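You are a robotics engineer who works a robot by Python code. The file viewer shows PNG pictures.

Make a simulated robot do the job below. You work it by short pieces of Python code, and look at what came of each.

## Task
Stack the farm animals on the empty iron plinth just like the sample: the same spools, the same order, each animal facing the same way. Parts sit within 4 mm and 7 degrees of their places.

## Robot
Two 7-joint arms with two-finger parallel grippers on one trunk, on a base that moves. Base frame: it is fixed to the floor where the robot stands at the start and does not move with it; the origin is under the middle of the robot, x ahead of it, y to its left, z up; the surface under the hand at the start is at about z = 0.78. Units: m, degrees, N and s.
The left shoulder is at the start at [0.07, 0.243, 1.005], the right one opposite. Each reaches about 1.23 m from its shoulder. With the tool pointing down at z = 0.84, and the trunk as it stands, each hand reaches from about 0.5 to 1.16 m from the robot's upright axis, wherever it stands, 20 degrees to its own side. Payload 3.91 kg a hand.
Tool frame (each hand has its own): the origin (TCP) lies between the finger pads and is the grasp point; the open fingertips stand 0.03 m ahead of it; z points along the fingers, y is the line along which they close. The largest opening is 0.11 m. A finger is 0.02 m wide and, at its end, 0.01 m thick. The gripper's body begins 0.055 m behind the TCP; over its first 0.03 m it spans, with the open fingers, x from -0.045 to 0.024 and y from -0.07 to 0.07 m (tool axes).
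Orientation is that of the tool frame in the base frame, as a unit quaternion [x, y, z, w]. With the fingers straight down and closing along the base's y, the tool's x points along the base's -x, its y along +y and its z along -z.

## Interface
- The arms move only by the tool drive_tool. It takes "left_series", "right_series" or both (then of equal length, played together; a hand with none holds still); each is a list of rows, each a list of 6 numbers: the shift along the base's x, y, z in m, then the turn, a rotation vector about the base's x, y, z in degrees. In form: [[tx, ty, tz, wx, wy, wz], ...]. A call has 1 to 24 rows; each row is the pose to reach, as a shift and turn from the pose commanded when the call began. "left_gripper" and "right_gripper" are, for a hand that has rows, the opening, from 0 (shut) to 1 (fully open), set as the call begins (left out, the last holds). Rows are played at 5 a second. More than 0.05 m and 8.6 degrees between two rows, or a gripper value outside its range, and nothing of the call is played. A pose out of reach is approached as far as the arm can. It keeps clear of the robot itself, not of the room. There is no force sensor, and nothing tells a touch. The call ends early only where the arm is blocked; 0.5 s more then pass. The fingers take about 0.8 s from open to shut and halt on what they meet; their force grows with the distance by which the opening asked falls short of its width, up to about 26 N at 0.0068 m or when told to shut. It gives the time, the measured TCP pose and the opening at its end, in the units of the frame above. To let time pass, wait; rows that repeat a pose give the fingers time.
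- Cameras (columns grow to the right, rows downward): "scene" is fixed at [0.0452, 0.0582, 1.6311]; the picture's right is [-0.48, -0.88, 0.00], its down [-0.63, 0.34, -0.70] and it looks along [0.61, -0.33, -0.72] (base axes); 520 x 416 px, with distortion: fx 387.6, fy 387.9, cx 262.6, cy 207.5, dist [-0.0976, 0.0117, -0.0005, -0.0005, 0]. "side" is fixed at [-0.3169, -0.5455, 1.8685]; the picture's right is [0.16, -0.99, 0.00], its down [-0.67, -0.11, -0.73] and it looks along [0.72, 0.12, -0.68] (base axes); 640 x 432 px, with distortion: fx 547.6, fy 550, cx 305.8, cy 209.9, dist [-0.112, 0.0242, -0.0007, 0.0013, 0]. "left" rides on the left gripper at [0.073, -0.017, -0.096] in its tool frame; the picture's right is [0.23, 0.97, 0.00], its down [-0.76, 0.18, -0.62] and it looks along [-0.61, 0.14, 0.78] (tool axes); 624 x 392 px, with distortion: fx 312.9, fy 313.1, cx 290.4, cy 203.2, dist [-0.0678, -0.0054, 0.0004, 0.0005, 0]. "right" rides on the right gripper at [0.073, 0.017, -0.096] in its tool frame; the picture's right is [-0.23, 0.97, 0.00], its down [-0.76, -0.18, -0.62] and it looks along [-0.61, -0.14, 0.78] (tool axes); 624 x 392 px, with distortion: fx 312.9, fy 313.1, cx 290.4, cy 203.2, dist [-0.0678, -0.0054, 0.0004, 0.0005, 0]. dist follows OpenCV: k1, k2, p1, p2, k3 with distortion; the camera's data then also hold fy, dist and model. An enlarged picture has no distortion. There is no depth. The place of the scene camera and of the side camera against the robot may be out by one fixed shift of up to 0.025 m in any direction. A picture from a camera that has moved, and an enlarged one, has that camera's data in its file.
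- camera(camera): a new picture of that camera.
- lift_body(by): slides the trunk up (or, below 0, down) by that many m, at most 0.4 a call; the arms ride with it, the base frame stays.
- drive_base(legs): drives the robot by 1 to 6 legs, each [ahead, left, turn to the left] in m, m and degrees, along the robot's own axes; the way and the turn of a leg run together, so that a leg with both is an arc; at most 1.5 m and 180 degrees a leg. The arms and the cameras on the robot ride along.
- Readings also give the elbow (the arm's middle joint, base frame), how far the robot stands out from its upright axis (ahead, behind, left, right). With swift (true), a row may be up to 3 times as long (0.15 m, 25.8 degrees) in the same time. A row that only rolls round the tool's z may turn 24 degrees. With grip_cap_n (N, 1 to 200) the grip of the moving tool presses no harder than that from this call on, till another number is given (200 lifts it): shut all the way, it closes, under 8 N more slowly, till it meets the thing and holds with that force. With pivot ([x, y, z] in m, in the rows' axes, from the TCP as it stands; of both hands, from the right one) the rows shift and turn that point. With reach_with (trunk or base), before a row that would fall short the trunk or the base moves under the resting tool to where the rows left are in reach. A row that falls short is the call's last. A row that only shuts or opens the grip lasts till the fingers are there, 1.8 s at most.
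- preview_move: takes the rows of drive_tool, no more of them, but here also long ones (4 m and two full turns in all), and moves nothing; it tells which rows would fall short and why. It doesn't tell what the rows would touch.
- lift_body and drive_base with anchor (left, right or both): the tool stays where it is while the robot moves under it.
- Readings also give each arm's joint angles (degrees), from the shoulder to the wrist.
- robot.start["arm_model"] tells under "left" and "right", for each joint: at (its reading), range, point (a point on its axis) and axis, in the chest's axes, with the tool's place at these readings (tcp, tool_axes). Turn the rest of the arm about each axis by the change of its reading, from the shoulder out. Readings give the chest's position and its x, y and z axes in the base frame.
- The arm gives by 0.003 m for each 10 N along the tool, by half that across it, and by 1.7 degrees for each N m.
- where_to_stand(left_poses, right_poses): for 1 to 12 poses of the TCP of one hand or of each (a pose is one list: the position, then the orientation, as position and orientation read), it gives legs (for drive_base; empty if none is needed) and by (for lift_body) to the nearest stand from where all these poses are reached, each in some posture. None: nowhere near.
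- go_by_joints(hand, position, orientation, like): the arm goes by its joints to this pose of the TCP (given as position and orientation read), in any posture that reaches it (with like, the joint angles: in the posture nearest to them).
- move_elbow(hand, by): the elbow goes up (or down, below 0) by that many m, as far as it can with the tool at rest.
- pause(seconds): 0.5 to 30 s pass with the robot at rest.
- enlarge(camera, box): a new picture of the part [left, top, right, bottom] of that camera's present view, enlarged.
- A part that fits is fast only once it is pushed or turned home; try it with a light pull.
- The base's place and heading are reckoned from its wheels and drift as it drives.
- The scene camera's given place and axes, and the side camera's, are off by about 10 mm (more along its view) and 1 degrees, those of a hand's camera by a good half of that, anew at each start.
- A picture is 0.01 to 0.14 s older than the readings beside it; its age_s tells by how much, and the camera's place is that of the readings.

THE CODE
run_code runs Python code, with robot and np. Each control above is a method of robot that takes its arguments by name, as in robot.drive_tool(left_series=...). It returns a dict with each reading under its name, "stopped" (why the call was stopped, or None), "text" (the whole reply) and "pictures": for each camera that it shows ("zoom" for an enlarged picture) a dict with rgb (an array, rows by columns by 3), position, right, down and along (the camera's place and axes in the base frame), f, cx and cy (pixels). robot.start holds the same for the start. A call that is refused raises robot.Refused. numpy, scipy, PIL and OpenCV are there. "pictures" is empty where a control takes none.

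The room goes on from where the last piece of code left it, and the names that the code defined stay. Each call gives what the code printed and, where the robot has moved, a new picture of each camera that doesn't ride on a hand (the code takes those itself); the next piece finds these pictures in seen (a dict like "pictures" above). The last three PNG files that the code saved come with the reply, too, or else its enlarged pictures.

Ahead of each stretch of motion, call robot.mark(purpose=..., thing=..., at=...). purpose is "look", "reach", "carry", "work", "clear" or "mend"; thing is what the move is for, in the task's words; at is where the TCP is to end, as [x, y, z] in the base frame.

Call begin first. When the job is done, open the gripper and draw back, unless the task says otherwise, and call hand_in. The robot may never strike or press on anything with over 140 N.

Request:
begin()

```text
The code runs in /workdir/runs/start0.
clock: 0.0
left_position: [0.7289, 0.0822, 1.082]
left_orientation: [0.0, 1.0, 0.001, -0.001]
left_grip_width: 0.11
left_joint angles: [94.5, 32.0, -65.6, 100.6, 99.1, -115.2, 71.4]
left_elbow: [0.5455, 0.4998, 1.0592]
right_position: [0.5113, -0.5342, 1.0217]
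right_orientation: [-0.001, 1.0, -0.001, -0.001]
right_grip_width: 0.1097
right_joint angles: [16.4, 102.9, 1.7, 123.1, -69.7, 97.9, -147.2]
right_elbow: [0.0684, -0.7688, 1.134]
trunk travel left (down, up): [-0.45, 0.49]
robot x, y, heading: [-0.0033, 0.0013, -0.1]
stands out: [0.788, 0.27, 0.59, 0.865]
chest position: [0.0073, -0.0023, 1.0043]
chest axes: [[1.0, 0.0, -0.0075], [0.0, 1.0, 0.0028], [0.0075, -0.0028, 1.0]]
at 0 s; pictures: scene, side
```

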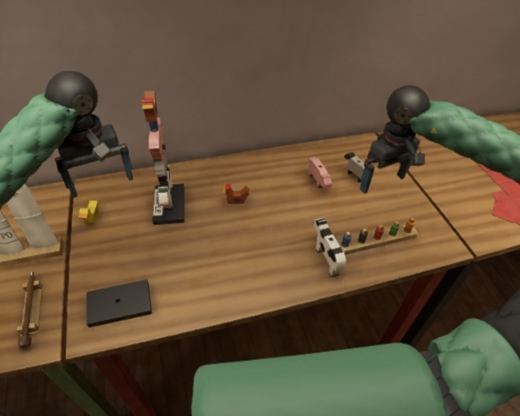

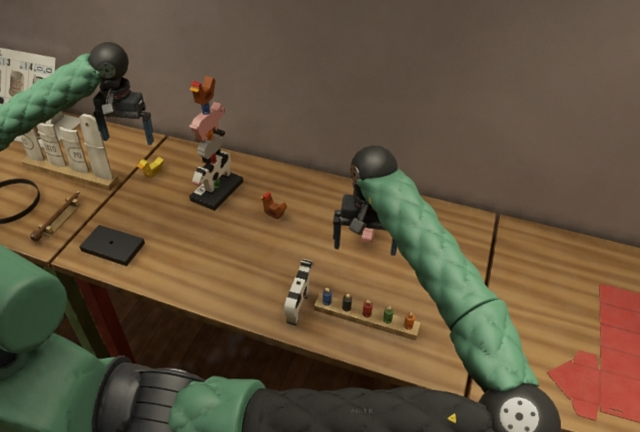

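```python
import numpy as np, cv2
from PIL import Image
print(robot.start.keys())
for k,v in robot.start['pictures'].items():
    print(k,{a:(b if a!='rgb' else b.shape) for a,b in v.items()})
z1=robot.enlarge(camera='scene',box=[110,80,230,240])
z2=robot.enlarge(camera='side',box=[160,65,280,215])
z3=robot.enlarge(camera='side',box=[275,245,435,345])
print({a:(b if a!='rgb' else b.shape) for a,b in z1['pictures']['zoom'].items()})
print(z1['text'])
```

```text
dict_keys(['stopped', 'text', 'clock', 'left_position', 'left_orientation', 'left_grip_width', 'left_joint angles', 'left_elbow', 'right_position', 'right_orientation', 'right_grip_width', 'right_joint angles', 'right_elbow', 'trunk travel left (down, up)', 'robot x, y, heading', 'stands out', 'chest position', 'chest axes', 'pictures', 'arm_model'])
scene {'position': array([0.0452, 0.0582, 1.6311]), 'right': array([-0.476 , -0.8794,  0.    ]), 'down': array([-0.6295,  0.3407, -0.6983]), 'along': array([ 0.6141, -0.3324, -0.7158]), 'f': 387.6, 'cx': 262.6, 'cy': 207.5, 'fy': 387.9, 'dist': array([-0.0976,  0.0117, -0.0005, -0.0005,  0.    ]), 'model': 'radial', 'age_s': 0.048, 'rgb': (416, 520, 3)}
right {'position': array([ 0.4402, -0.5164,  1.1168]), 'right': array([2.244e-01, 9.745e-01, 3.000e-04]), 'down': array([ 0.7619, -0.1755,  0.6234]), 'along': array([ 0.6076, -0.1397, -0.7819]), 'f': 312.9, 'cx': 290.4, 'cy': 203.2, 'fy': 313.1, 'dist': array([-0.0678, -0.0054,  0.0004,  0.0005,  0.    ]), 'model': 'radial', 'age_s': 0.035, 'rgb': (392, 624, 3)}
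left {'position': array([0.6575, 0.0656, 1.1769]), 'right': array([-0.2268,  0.9739,  0.0011]), 'down': array([0.7622, 0.1769, 0.6227]), 'along': array([ 0.6064,  0.142 , -0.7824]), 'f': 312.9, 'cx': 290.4, 'cy': 203.2, 'fy': 313.1, 'dist': array([-0.0678, -0.0054,  0.0004,  0.0005,  0.    ]), 'model': 'radial', 'age_s': 0.029, 'rgb': (392, 624, 3)}
side {'position': array([-0.3169, -0.5455,  1.8685]), 'right': array([ 0.1608, -0.987 ,  0.    ]), 'down': array([-0.6707, -0.1093, -0.7336]), 'along': array([ 0.7241,  0.1179, -0.6796]), 'f': 547.6, 'cx': 305.8, 'cy': 209.9, 'fy': 550.0, 'dist': array([-0.112 ,  0.0242, -0.0007,  0.0013,  0.    ]), 'model': 'radial', 'age_s': 0.026, 'rgb': (432, 640, 3)}
{'position': array([0.0452, 0.0582, 1.6311]), 'right': array([-0.476 , -0.8794,  0.    ]), 'down': array([-0.6295,  0.3407, -0.6983]), 'along': array([ 0.6141, -0.3324, -0.7158]), 'f': 988.0, 'cx': 501.0, 'cy': 332.9, 'age_s': 0.048, 'rgb': (417, 520, 3)}
2.55 times; it has an f, cx and cy of its own
at 0 s; pictures: 002_zoom.png, 003_zoom.png, 004_zoom.png
```

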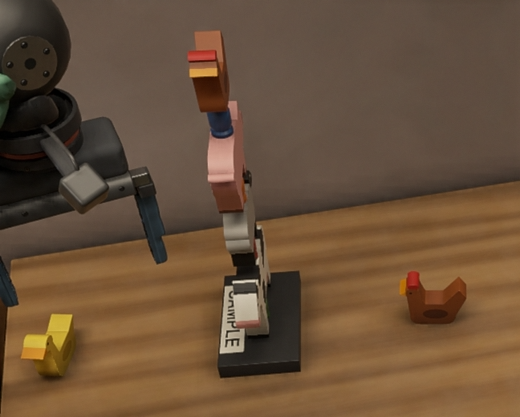

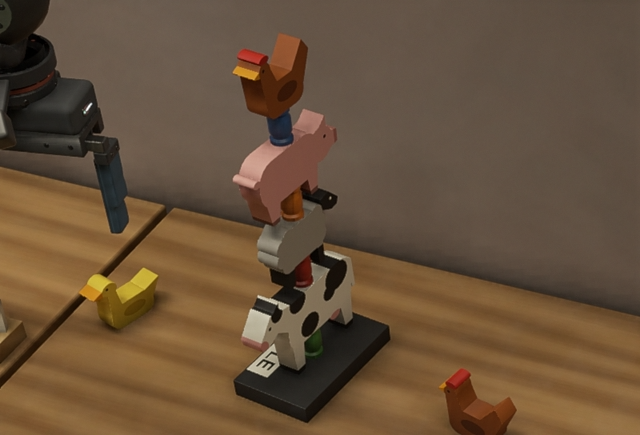

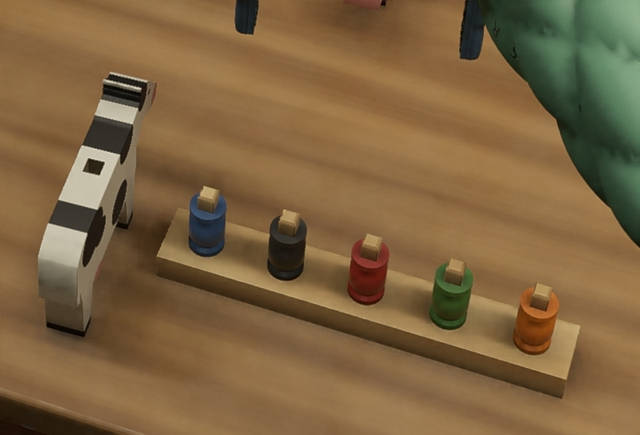

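```python
def save(p,name,s=1):
    im=Image.fromarray(p['rgb'])
    if s!=1: im=im.resize((int(im.width*s),int(im.height*s)),Image.LANCZOS)
    im.save(name)
def zoom(cam,box,name=None,s=1):
    p=robot.enlarge(camera=cam,box=box)['pictures']['zoom']
    if name: save(p,name,s)
    return p
def cam(c,name=None,s=1):
    p=robot.camera(camera=c)['pictures'][c]
    if name: save(p,name,s)
    return p
L0=cam('left','l.png',2);R0=cam('right','r.png',2)
zp=zoom('scene',[80,260,160,340],'a.png',1.5)
```

```text
at 0 s; pictures: l.png, r.png, a.png
```

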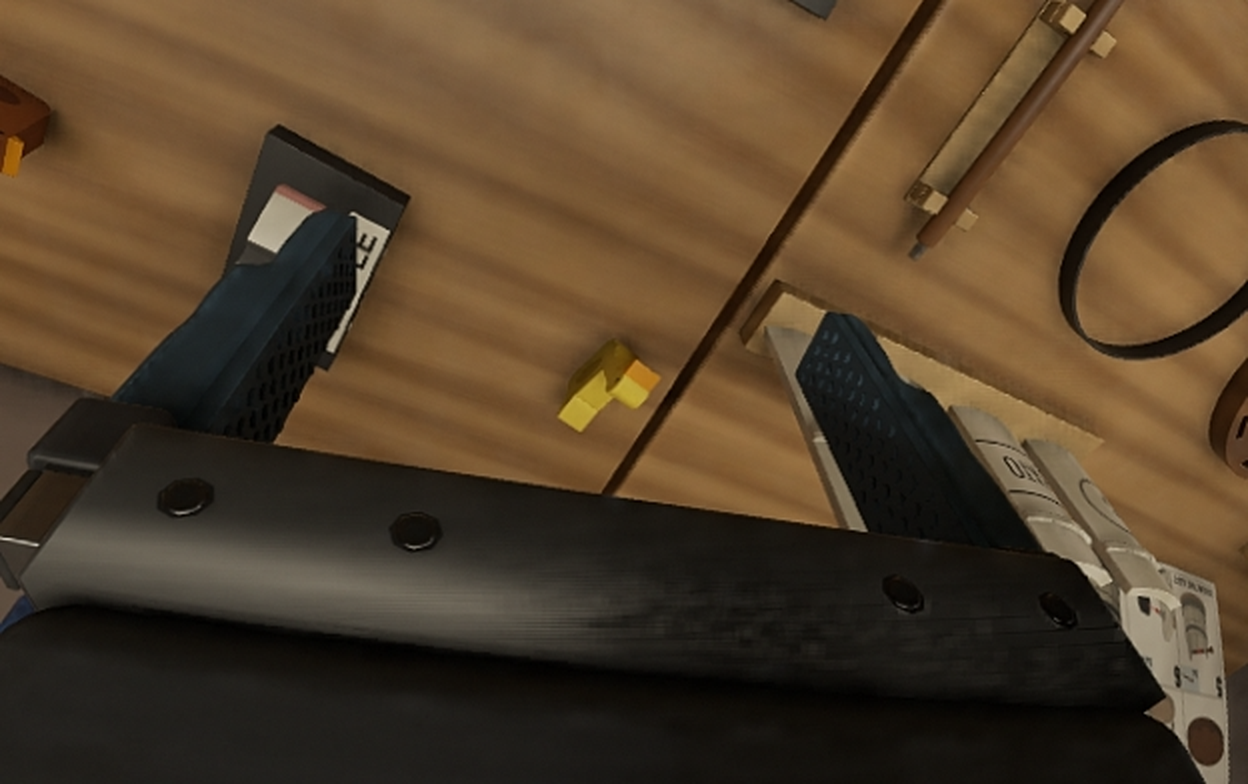

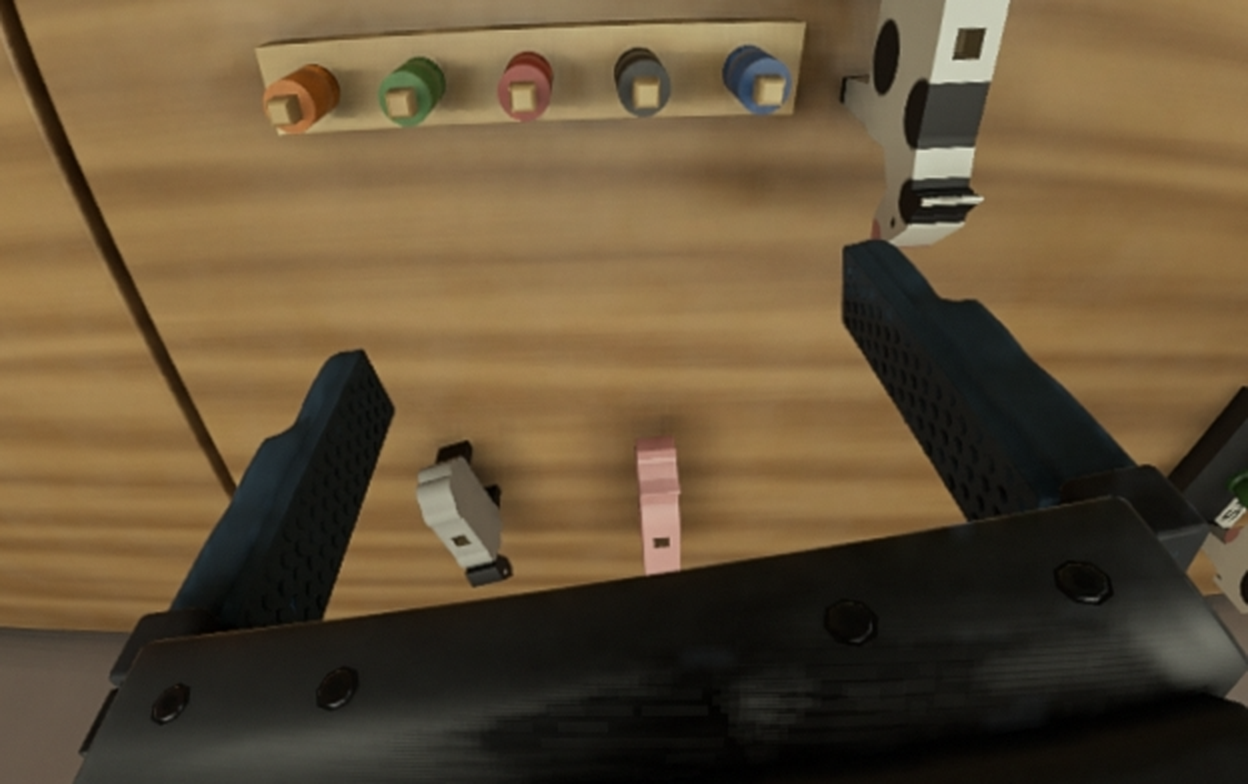

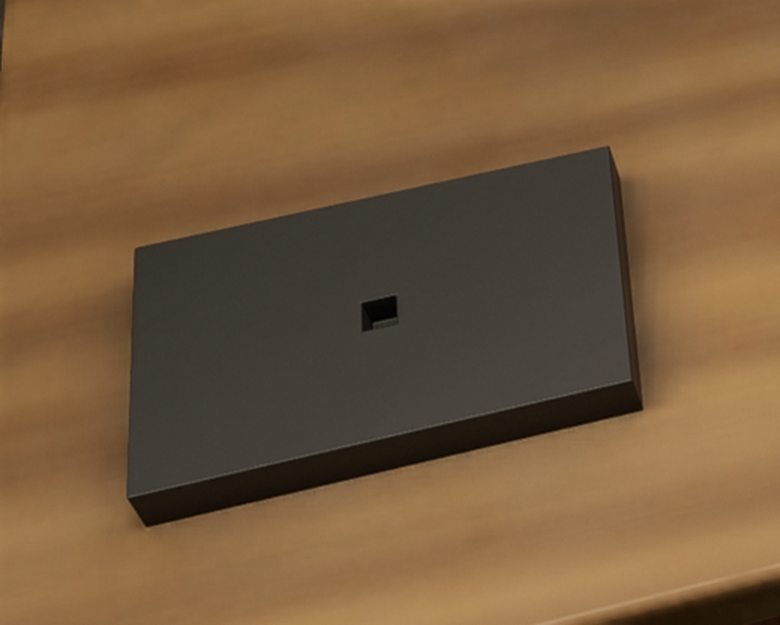

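```python
s1=zoom('side',[180,70,240,140],'a.png',1.8)
s2=zoom('side',[180,130,250,212],'b.png',1.8)
s3=zoom('scene',[130,150,200,230],'c.png',1.8)
```

```text
at 0 s; pictures: a.png, b.png, c.png
```

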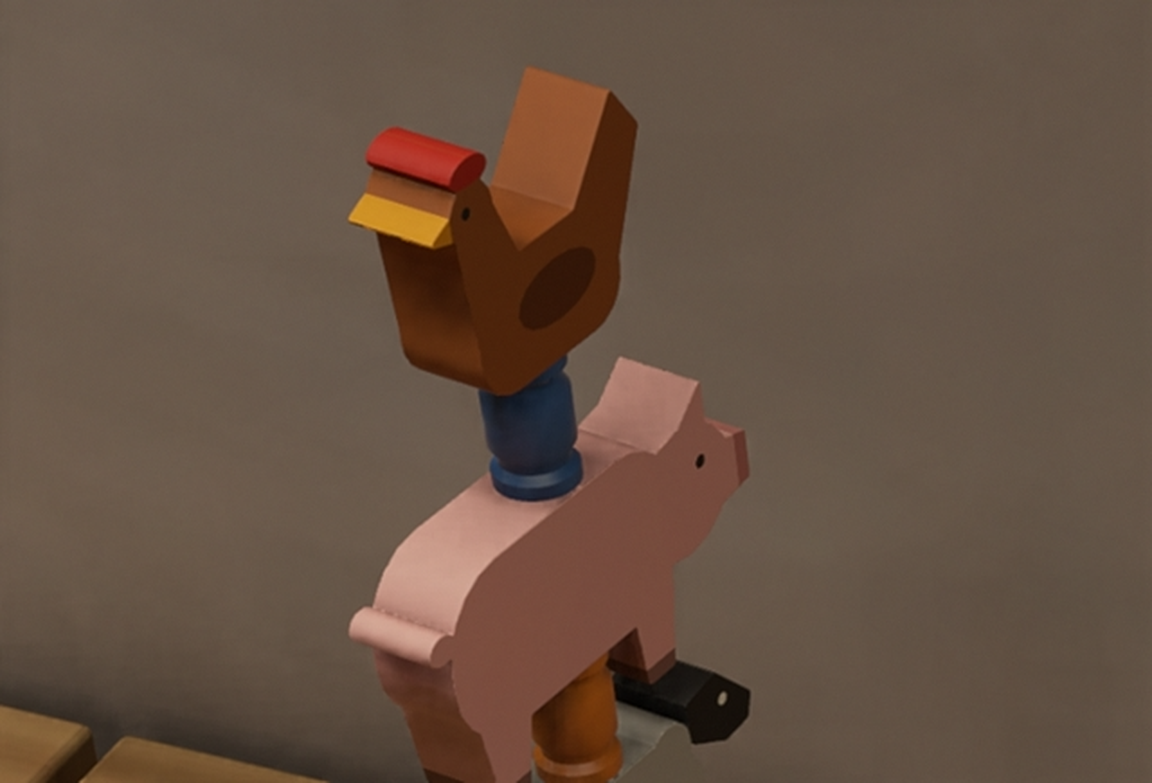

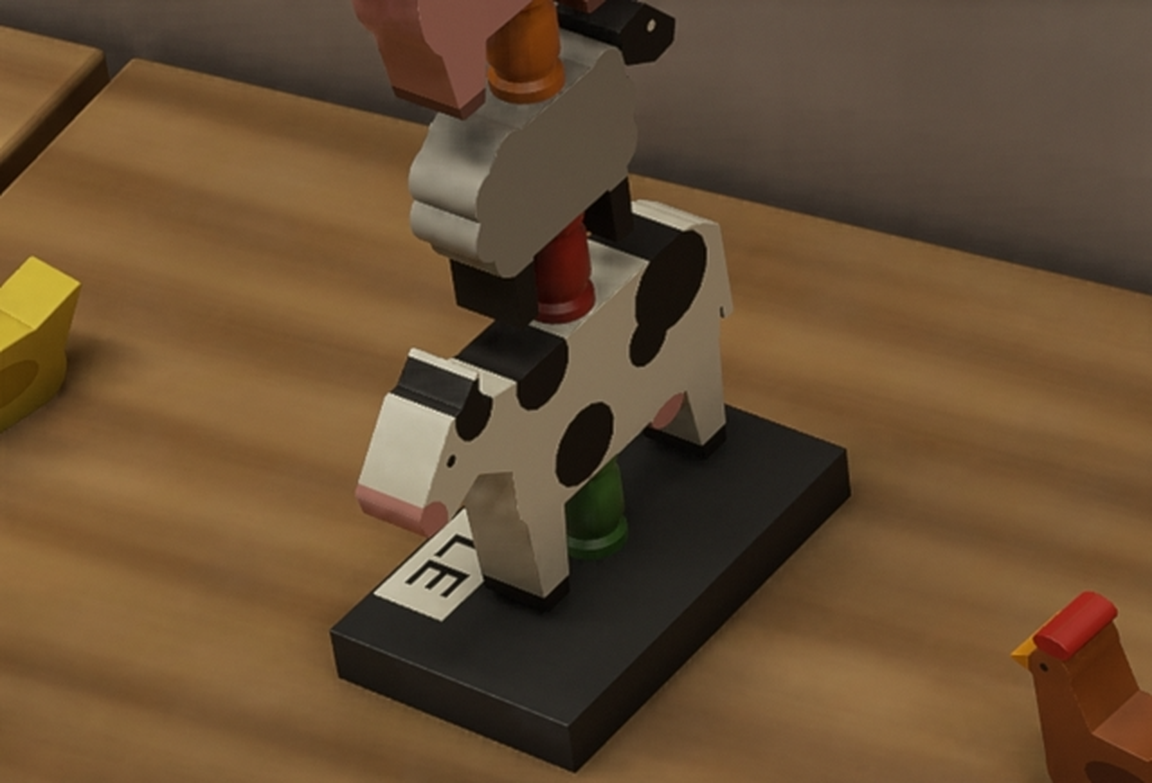

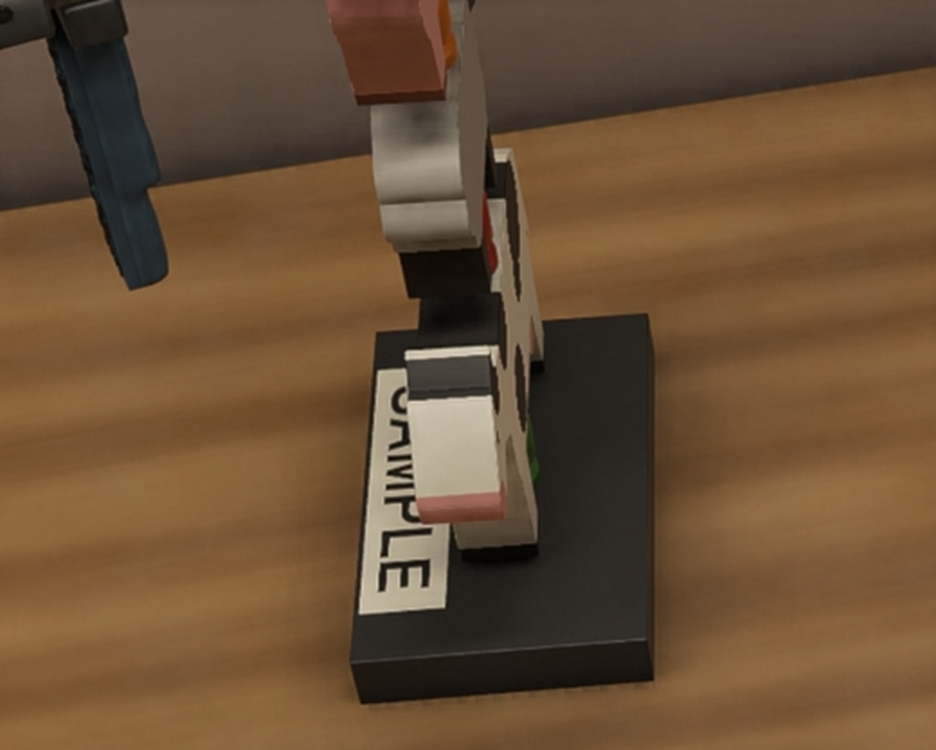

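```python
s4=zoom('scene',[300,140,380,200],'a.png',1.8)
s5=zoom('scene',[305,205,425,285],'b.png',2)
s6=zoom('scene',[212,170,262,215],'c.png',1.5)
```

```text
at 0 s; pictures: a.png, b.png, c.png
```

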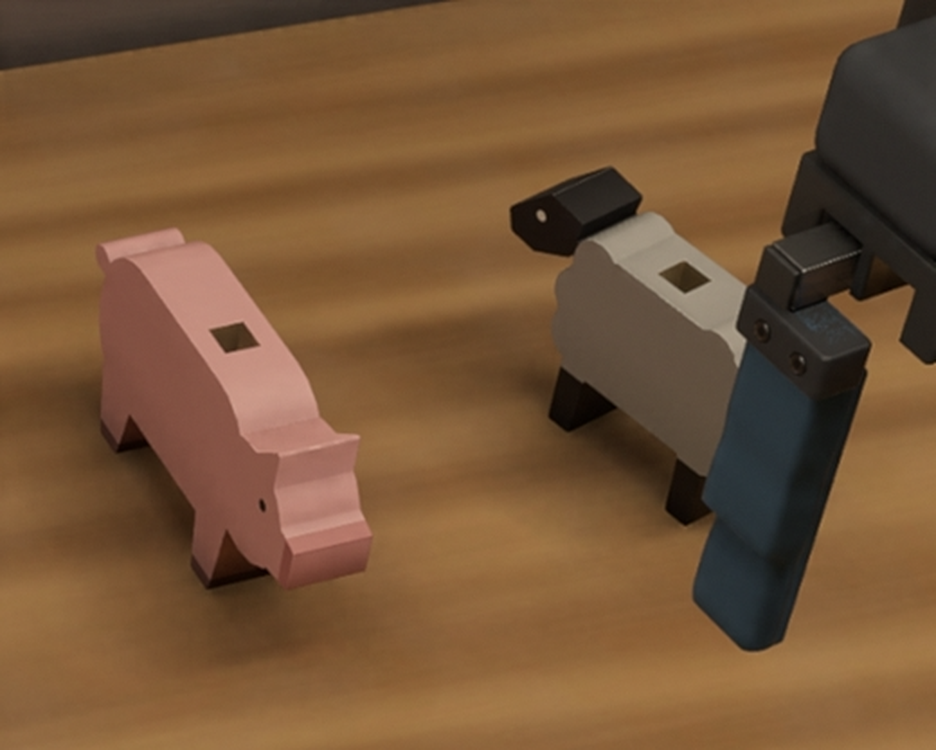

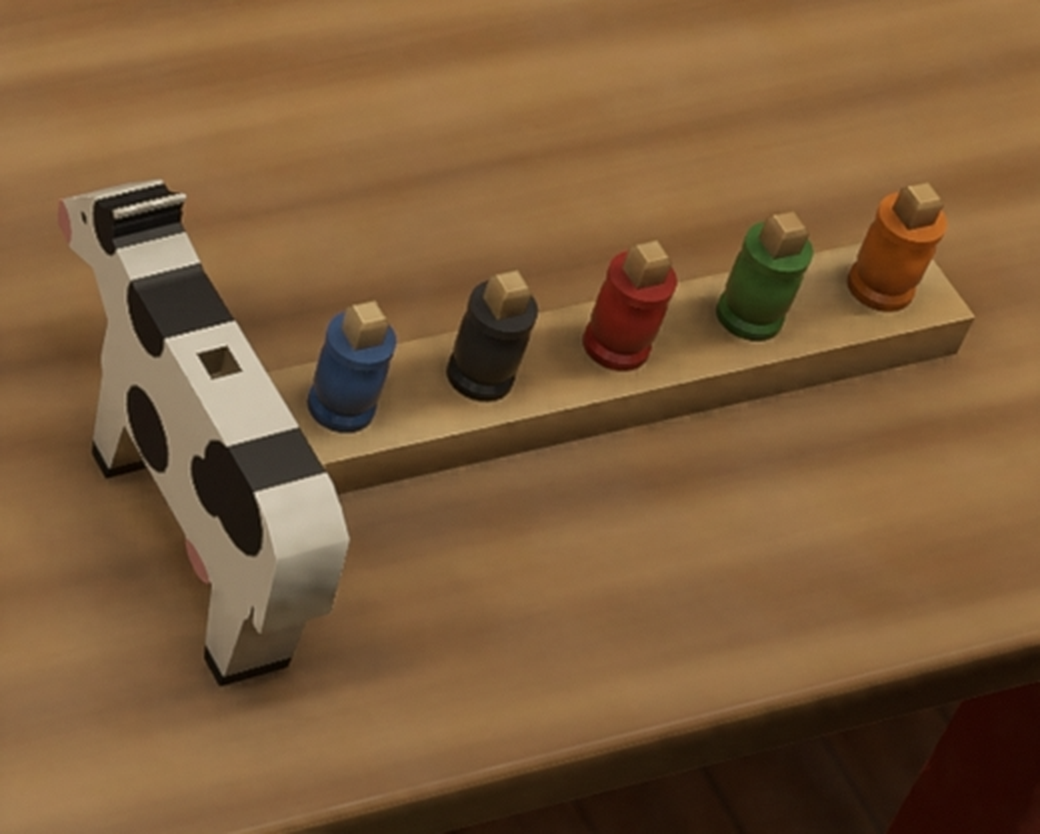

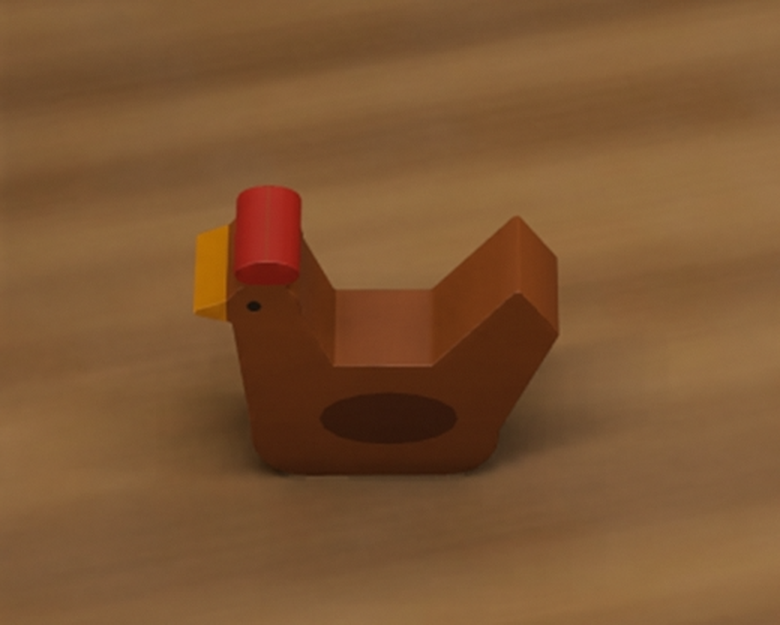

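```python
from scipy.spatial.transform import Rotation as Rot
from scipy.optimize import least_squares
np.set_printoptions(precision=4,suppress=True,linewidth=160)
def Rc(p):
    M=np.stack([p['right'],p['down'],p['along']],1)
    U,_,Vt=np.linalg.svd(M); return U@Vt
def npt(p,uv):
    uv=np.array(uv,float).reshape(-1,2)
    if 'dist' in p:
        K=np.array([[p['f'],0,p['cx']],[0,p['fy'],p['cy']],[0,0,1]])
        return cv2.undistortPoints(uv.reshape(-1,1,2),K,np.array(p['dist'])).reshape(-1,2)
    return (uv-[p['cx'],p['cy']])/p['f']
def ray(p,uv):
    n=npt(p,uv); d=np.c_[n,np.ones(len(n))]@Rc(p).T
    return d/np.linalg.norm(d,axis=1)[:,None]
def onz(p,uv,z):
    d=ray(p,uv); o=p['position']; return o+d*((z-o[2])/d[:,2])[:,None]
def tri(obs):
    A=np.zeros((3,3));b=np.zeros(3)
    for p,uv in obs:
        d=ray(p,uv)[0];M=np.eye(3)-np.outer(d,d);A+=M;b+=M@p['position']
    X=np.linalg.solve(A,b)
    e=[np.linalg.norm(np.cross(X-p['position'],ray(p,uv)[0])) for p,uv in obs]
    return X,np.array(e)
def us(uv,s): return (np.array(uv,float)+0.5)/s-0.5
P=onz(zp,us([[135,249],[609,147],[632,380],[128,497],[380,313]],1.5),0.795)
print(P); 
for i in range(4):
    d=P[(i+1)%4]-P[i]; print(np.linalg.norm(d),np.degrees(np.arctan2(d[1],d[0])))
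P=onz(s3,us([[376,333],[647,314],[646,639],[351,659]],1.8),0.795)
print(P,P.mean(0))
for i in range(4):
    d=P[(i+1)%4]-P[i]; print(np.linalg.norm(d),np.degrees(np.arctan2(d[1],d[0])))
print('spools',onz(s5,us([[366,313],[508,282],[649,251],[785,222],[921,193]],2),0.835))
print('cow',onz(s5,us([[220,362]],2),0.86))
print('pig,sheep',onz(s4,us([[234,338],[684,277]],1.8),0.835))
print('hen',onz(s6,us([[384,327]],1.5),0.805))
a=zoom('side',[70,215,155,275],'a.png',1.5)
b=zoom('left',[370,0,440,40],'b.png',1.5)
c=zoom('right',[110,0,430,100],'c.png',2)
```

```text
[[0.7125 0.2051 0.795 ]
 [0.6767 0.0547 0.795 ]
 [0.5866 0.0739 0.795 ]
 [0.6219 0.2238 0.795 ]
 [0.6495 0.1392 0.795 ]]
0.1545799732041813 -103.3954470808474
0.09208770624528764 167.95744406755756
0.1540084752375948 76.75505185204163
0.09250734217993715 -11.694273468172508
[[ 1.0151 -0.0728  0.795 ]
 [ 0.9799 -0.1583  0.795 ]
 [ 0.835  -0.1044  0.795 ]
 [ 0.8711 -0.0197  0.795 ]] [ 0.9253 -0.0888  0.795 ]
0.09241192252135219 -112.37752090211518
0.15456189133375173 159.58798637087256
0.09202206386953288 66.91569934916583
0.1534416671225651 -20.24937391537618
spools [[ 0.5323 -0.4687  0.835 ]
 [ 0.5211 -0.517   0.835 ]
 [ 0.5098 -0.566   0.835 ]
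 [ 0.4984 -0.6137  0.835 ]
 [ 0.4868 -0.6623  0.835 ]]
cow [[ 0.5224 -0.4008  0.86  ]]
pig,sheep [[ 0.8019 -0.5617  0.835 ]
 [ 0.7637 -0.6888  0.835 ]]
hen [[ 0.8455 -0.2833  0.805 ]]
at 0 s; pictures: a.png, b.png, c.png
```

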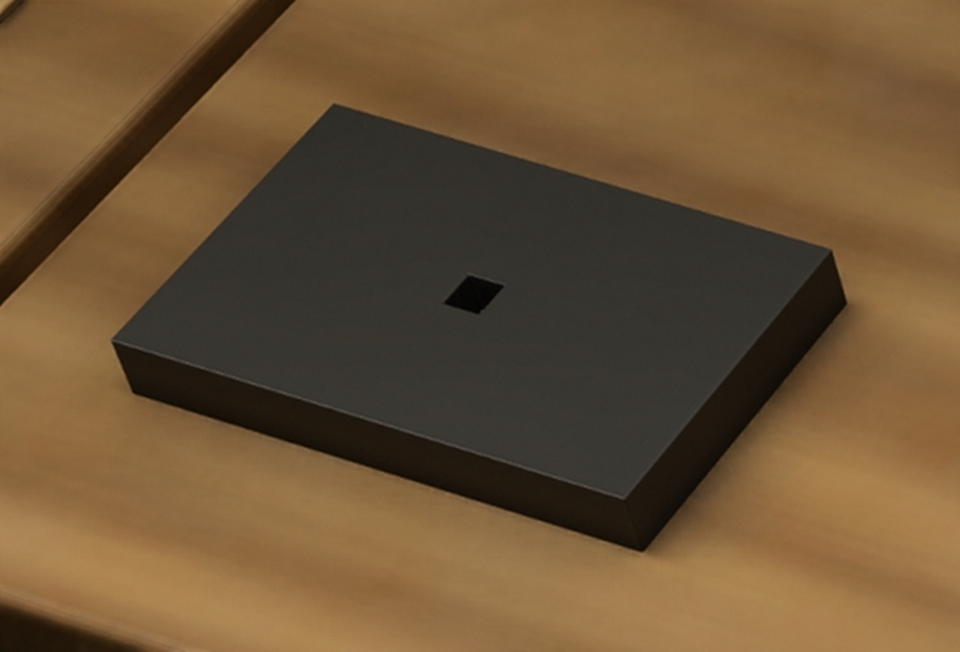

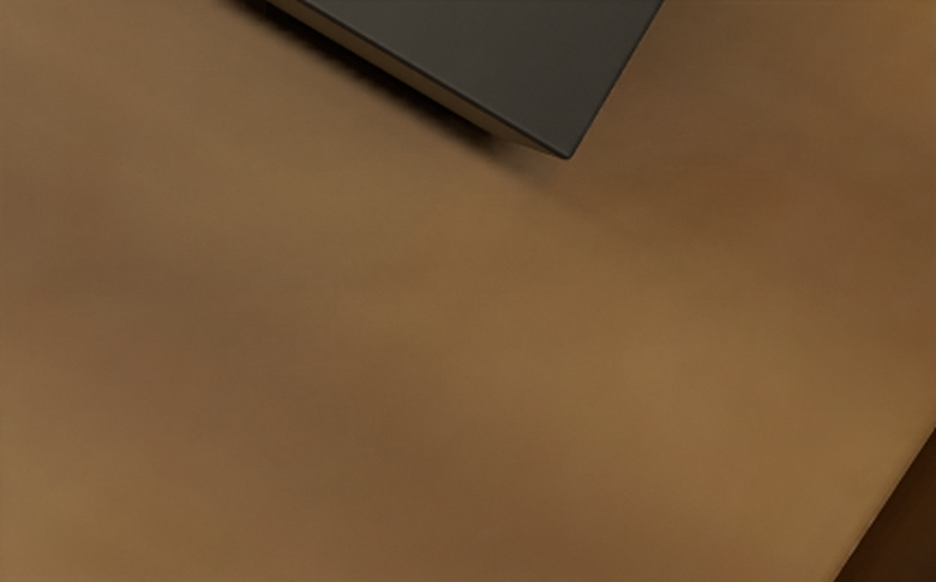

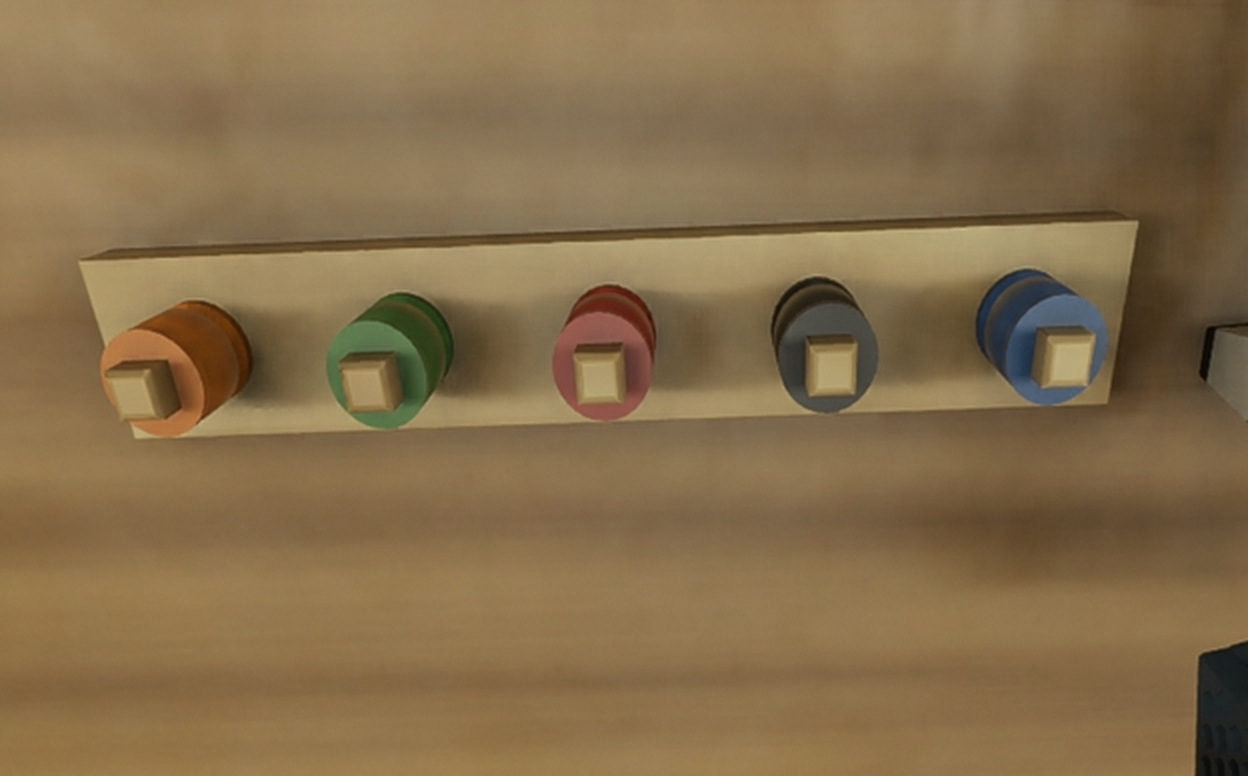

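```python
import pprint
pprint.pprint(robot.start['arm_model'])
side_plinth=a; left_plinth=b; right_rack=c
print({k:v for k,v in c.items() if k!='rgb'})
d1=zoom('side',[280,255,370,330],'a.png',2)
d2=zoom('side',[345,285,425,340],'b.png',2)
d3=zoom('right',[400,0,520,130],'c.png',2)
```

```text
{'left': {'at': [94.53, 31.97, -65.62, 100.58, 99.1, -115.24, 71.43],
          'axis': [[0.0, -1.0, 0.0028],
                   [-0.0866, 0.0028, 0.9962],
                   [-0.8451, -0.5297, -0.0719],
                   [0.2966, -0.3527, -0.8875],
                   [-0.282, 0.8555, -0.4342],
                   [-0.9478, -0.3185, -0.0121],
                   [-0.0142, 0.0044, 0.9999]],
          'point': [[0.0624, 0.1587, 0.0008],
                    [0.0624, 0.2454, 0.0005],
                    [0.1995, 0.3313, 0.0122],
                    [0.536, 0.5032, 0.0563],
                    [0.6149, 0.3806, 0.1314],
                    [0.7106, 0.0902, 0.2788],
                    [0.7114, 0.0899, 0.2238]],
          'range': [[-66.0, 170.0],
                    [-23.0, 147.0],
                    [-147.0, 147.0],
                    [2.0, 144.0],
                    [-164.0, 164.0],
                    [-115.0, 115.0],
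                    [-172.0, 172.0]],
          'slides': [False, False, False, False, False, False, False],
          'tcp': [0.7133, 0.0894, 0.0888],
          'tool_axes': [[-0.9999, 0.0, -0.0142],
                        [0.0, 1.0, -0.0044],
                        [0.0142, -0.0044, -0.9999]]},
 'right': {'at': [16.4, 102.93, 1.66, 123.12, -69.67, 97.9, -147.17],
           'axis': [[0.0, -1.0, 0.0028],
                    [-0.9572, -0.0008, -0.2895],
                    [-0.0648, -0.974, 0.217],
                    [-0.3098, 0.2264, 0.9234],
                    [0.8299, 0.5384, 0.1465],
                    [-0.5428, 0.8398, -0.0118],
                    [0.014, -0.005, -0.9999]],
           'point': [[0.0624, -0.153, 0.0016],
                     [0.0624, -0.2396, 0.0019],
                     [0.0519, -0.3977, 0.0371],
                     [0.0626, -0.7661, 0.131],
                     [0.2123, -0.7102, 0.1676],
                     [0.4941, -0.5275, 0.2173],
                     [0.4948, -0.5278, 0.1623]],
           'range': [[-66.0, 170.0],
                     [-23.0, 147.0],
                     [-147.0, 147.0],
                     [2.0, 144.0],
                     [-164.0, 164.0],
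                     [-115.0, 115.0],
                     [-172.0, 172.0]],
           'slides': [False, False, False, False, False, False, False],
           'tcp': [0.4967, -0.5284, 0.0273],
           'tool_axes': [[-0.9999, -0.0009, -0.014],
                         [-0.0008, 1.0, -0.005],
                         [0.014, -0.005, -0.9999]]}}
{'position': array([ 0.4402, -0.5164,  1.1168]), 'right': array([0.2244, 0.9745, 0.0003]), 'down': array([ 0.7619, -0.1755,  0.6234]), 'along': array([ 0.6076, -0.1397, -0.7819]), 'f': 575.2, 'cx': 354.2, 'cy': 477.1, 'age_s': 0.035}
at 0 s; pictures: a.png, b.png, c.png
```

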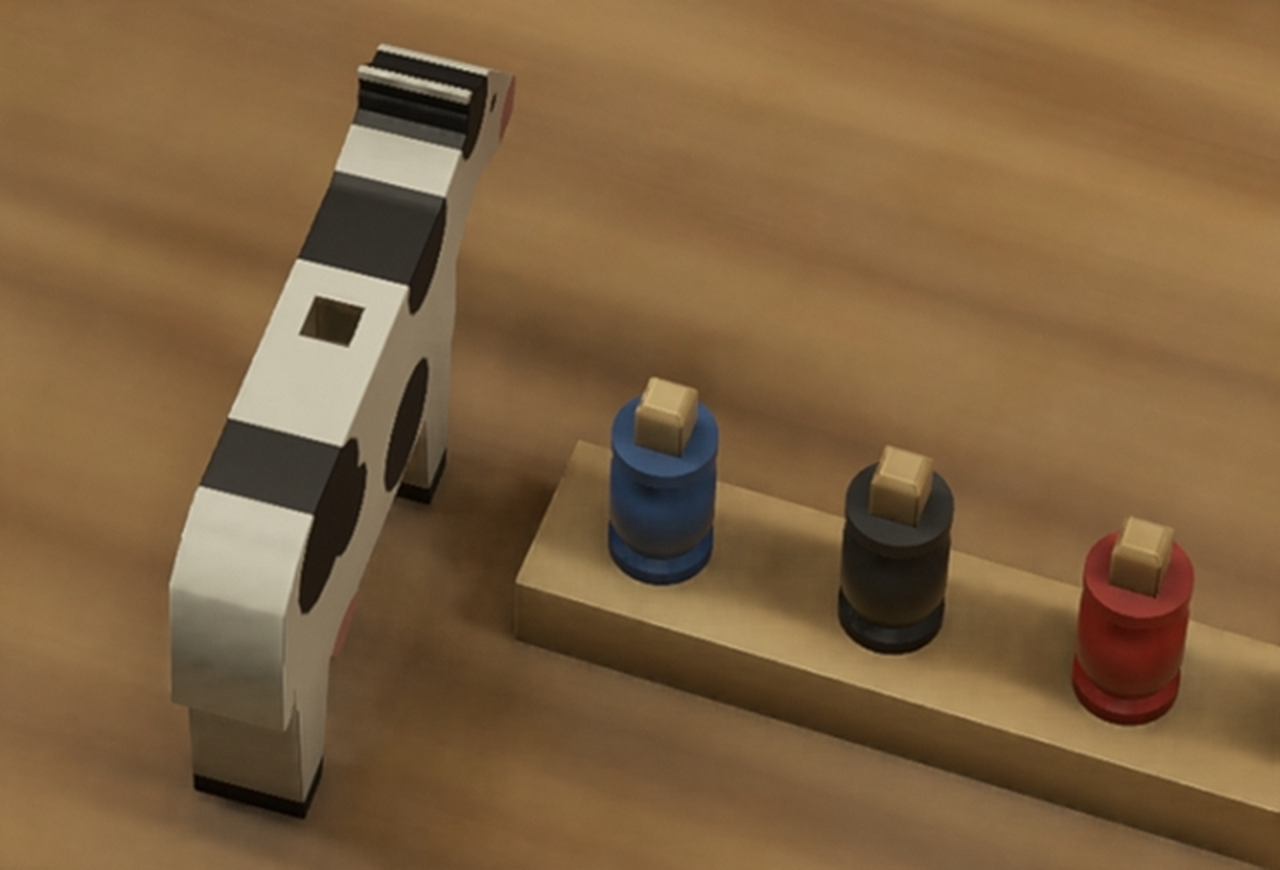

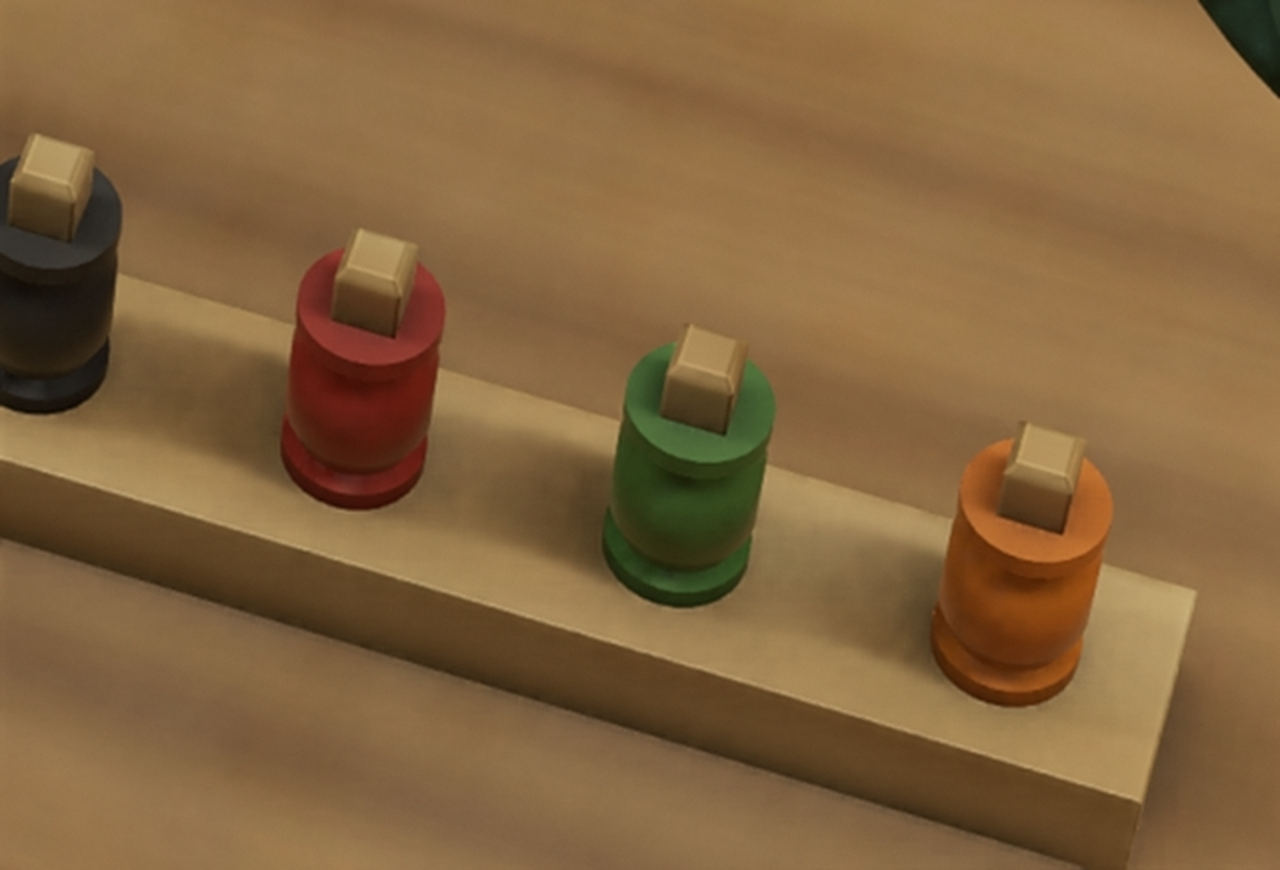

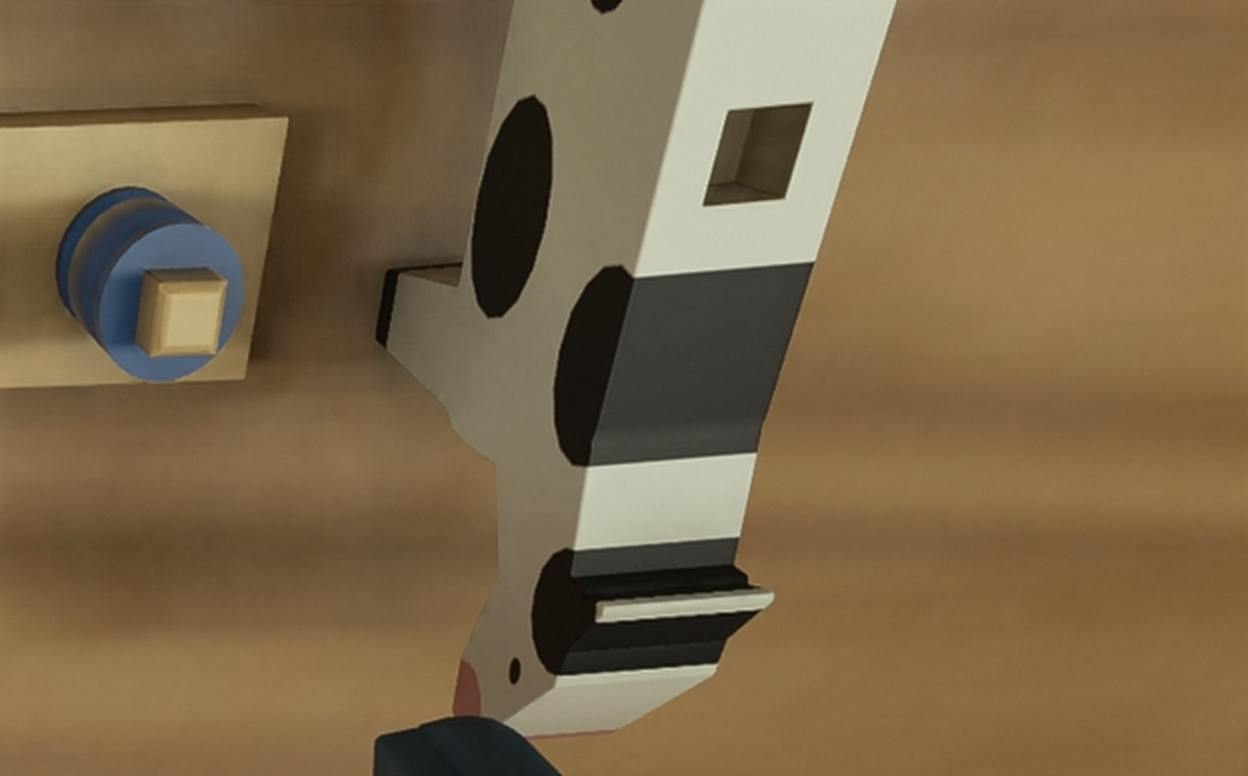

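```python
lib = r'''
import numpy as np, cv2
from scipy.spatial.transform import Rotation as Rot
from scipy.ndimage import map_coordinates, gaussian_filter
from PIL import Image
D2R=np.pi/180
PV={};PP={};FAC={}
def par(n,v,s,force=False):
    if n in PV and not force: return
    v=np.atleast_1d(np.array(v,float)); PV[n]=v.copy(); PP[n]=(v.copy(),np.broadcast_to(np.array(s,float),v.shape).copy())
def rv(w): return cv2.Rodrigues(np.array(w,float))[0]
def Rz(a): c,s=np.cos(a),np.sin(a); return np.array([[c,-s,0],[s,c,0],[0,0,1.]])
class Tr(dict):
    def __init__(s,b): s.b=b; s.used=set()
    def __getitem__(s,k): s.used.add(k); return s.b[k]
def Rc(p):
    if '_R' not in p:
        U,_,Vt=np.linalg.svd(np.stack([p['right'],p['down'],p['along']],1)); p['_R']=U@Vt
    return p['_R']
MOUNT={}
def toolpose(V,hand,k):
    R,t=POSE[hand,k]; n=V['n_%s%d'%(hand,k)]
    return R@rv(n[3:]),t+R@n[:3]
POSE={}
def campose(V,p):
    c=V['c_'+p['cam']]
    if p['cam'] in MOUNT:
        Rt,tt=toolpose(V,p['cam'],p['k']); Rm,tm=MOUNT[p['cam']]
        return Rt@Rm@rv(c[3:]), tt+Rt@(tm+c[:3])
    return Rc(p)@rv(c[3:]),p['position']+c[:3]
def proj(V,p,X):
    R,t=campose(V,p); Y=(np.atleast_2d(X)-t)@R; n=Y[:,:2]/Y[:,2:]
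    if 'dist' in p:
        k1,k2,p1,p2,k3=p['dist']; x,y=n.T; r2=x*x+y*y; g=1+k1*r2+k2*r2*r2
        return np.c_[p['f']*(x*g+2*p1*x*y+p2*(r2+2*x*x))+p['cx'],p['fy']*(y*g+p1*(r2+2*y*y)+2*p2*x*y)+p['cy']]
    return n*p['f']+[p['cx'],p['cy']]
def addfac(name,fn):
    T=Tr(PV); fn(T); FAC[name]=(fn,sorted(T.used))
def solve(it=8,only=None,verbose=False,c=2.0):
    global COV,IDX
    names=[n for n in PV if (only is None or n in only)]; IDX={}; i=0
    for n in names: IDX[n]=slice(i,i+len(PV[n])); i+=len(PV[n])
    N=i
    for _ in range(it):
        H=np.zeros((N,N)); g=np.zeros(N)
        for n in names:
            m,s=PP[n]; ii=np.arange(N)[IDX[n]]; H[ii,ii]+=1/s**2; g[ii]+=(PV[n]-m)/s**2
        for fnm,(fn,dep) in FAC.items():
            dep=[d for d in dep if d in IDX]
            if not dep: continue
            r=fn(PV); w=np.ones(len(r)) if fnm.startswith('!') else 1/(1+(r/c)**2)
            w=w*WT.get(fnm,1.0); J=[]; ii=[]
            for d in dep:
                for j in range(len(PV[d])):
                    o=PV[d][j]; PV[d][j]=o+1e-6; J.append((fn(PV)-r)/1e-6); PV[d][j]=o; ii.append(IDX[d].start+j)
            J=np.array(J); H[np.ix_(ii,ii)]+=(J*w)@J.T; g[ii]+=(J*w)@r
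        dx=-np.linalg.solve(H,g)
        for n in names: PV[n]+=dx[IDX[n]]
        if np.abs(dx).max()<3e-6: break
    COV=np.linalg.inv(H)
WT={}
def sd(n): return np.sqrt(np.diag(COV)[IDX[n]])
def show(*ns):
    for n in ns: print(n,np.round(PV[n]*1000,2),'+-',np.round(sd(n)*1000,2) if n in IDX else '')
def resid(pre=''):
    for k,(fn,_) in FAC.items():
        if pre in k:
            r=fn(PV); print(k,len(r),'med %.2f max %.1f'%(np.median(np.abs(r)),np.abs(r).max()))
def us(uv,s): return (np.array(uv,float)+0.5)/s-0.5
def addpts(name,p,Xf,uv,s=1,sig=1.0):
    uv=us(uv,s).reshape(-1,2)
    addfac(name,lambda V:((proj(V,p,Xf(V))-uv)/sig).ravel())
def cray(p,uv):
    uv=np.array(uv,float).reshape(-1,2)
    if 'dist' in p:
        K=np.array([[p['f'],0,p['cx']],[0,p['fy'],p['cy']],[0,0,1]]); n=cv2.undistortPoints(uv.reshape(-1,1,2),K,np.array(p['dist'])).reshape(-1,2)
    else: n=(uv-[p['cx'],p['cy']])/p['f']
    R,t=campose(PV,p); d=np.c_[n,np.ones(len(n))]@R.T
    return t,d/np.linalg.norm(d,axis=1)[:,None]
def onplane(p,uv,X0,nrm):
    o,d=cray(p,uv); return o+d*(((np.array(X0)-o)@nrm)/(d@nrm))[:,None]
def onz(p,uv,z): return onplane(p,uv,[0,0,z],np.array([0,0,1.]))
def tri(obs):
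    A=np.zeros((3,3));b=np.zeros(3);L=[]
    for p,uv in obs:
        o,d=cray(p,uv);d=d[0];M=np.eye(3)-np.outer(d,d);A+=M;b+=M@o;L.append((o,d))
    X=np.linalg.solve(A,b)
    return X,np.array([np.linalg.norm(np.cross(X-o,d)) for o,d in L])
'''
open('lib.py','w').write(lib); exec(lib)
# nominal mounts from the start readings
for h,p in (('left',L0),('right',R0)):
    Rt=Rot.from_quat(robot.start[h+'_orientation']).as_matrix()
    print(h,Rt.T@(p['position']-robot.start[h+'_position'])); print(Rt.T@Rc(p))
print(robot.start['right_orientation'],robot.start['right_position'])
e1=zoom('left',[100,50,220,195],'a.png',2)
e2=zoom('right',[195,205,355,300],'b.png',2)
e3=zoom('side',[255,185,295,225],'c.png',1.2)
```

```text
left [ 0.0716 -0.0164 -0.0948]
[[ 0.2268 -0.7609 -0.6079]
 [ 0.9739  0.1781  0.1405]
 [ 0.0014 -0.6239  0.7815]]
right [ 0.0713  0.0178 -0.095 ]
[[-0.2263 -0.7603 -0.6089]
 [ 0.9741 -0.1783 -0.1393]
 [-0.0026 -0.6246  0.7809]]
[-0.001, 1.0, -0.001, -0.001] [0.5113, -0.5342, 1.0217]
at 0 s; pictures: a.png, b.png, c.png
```

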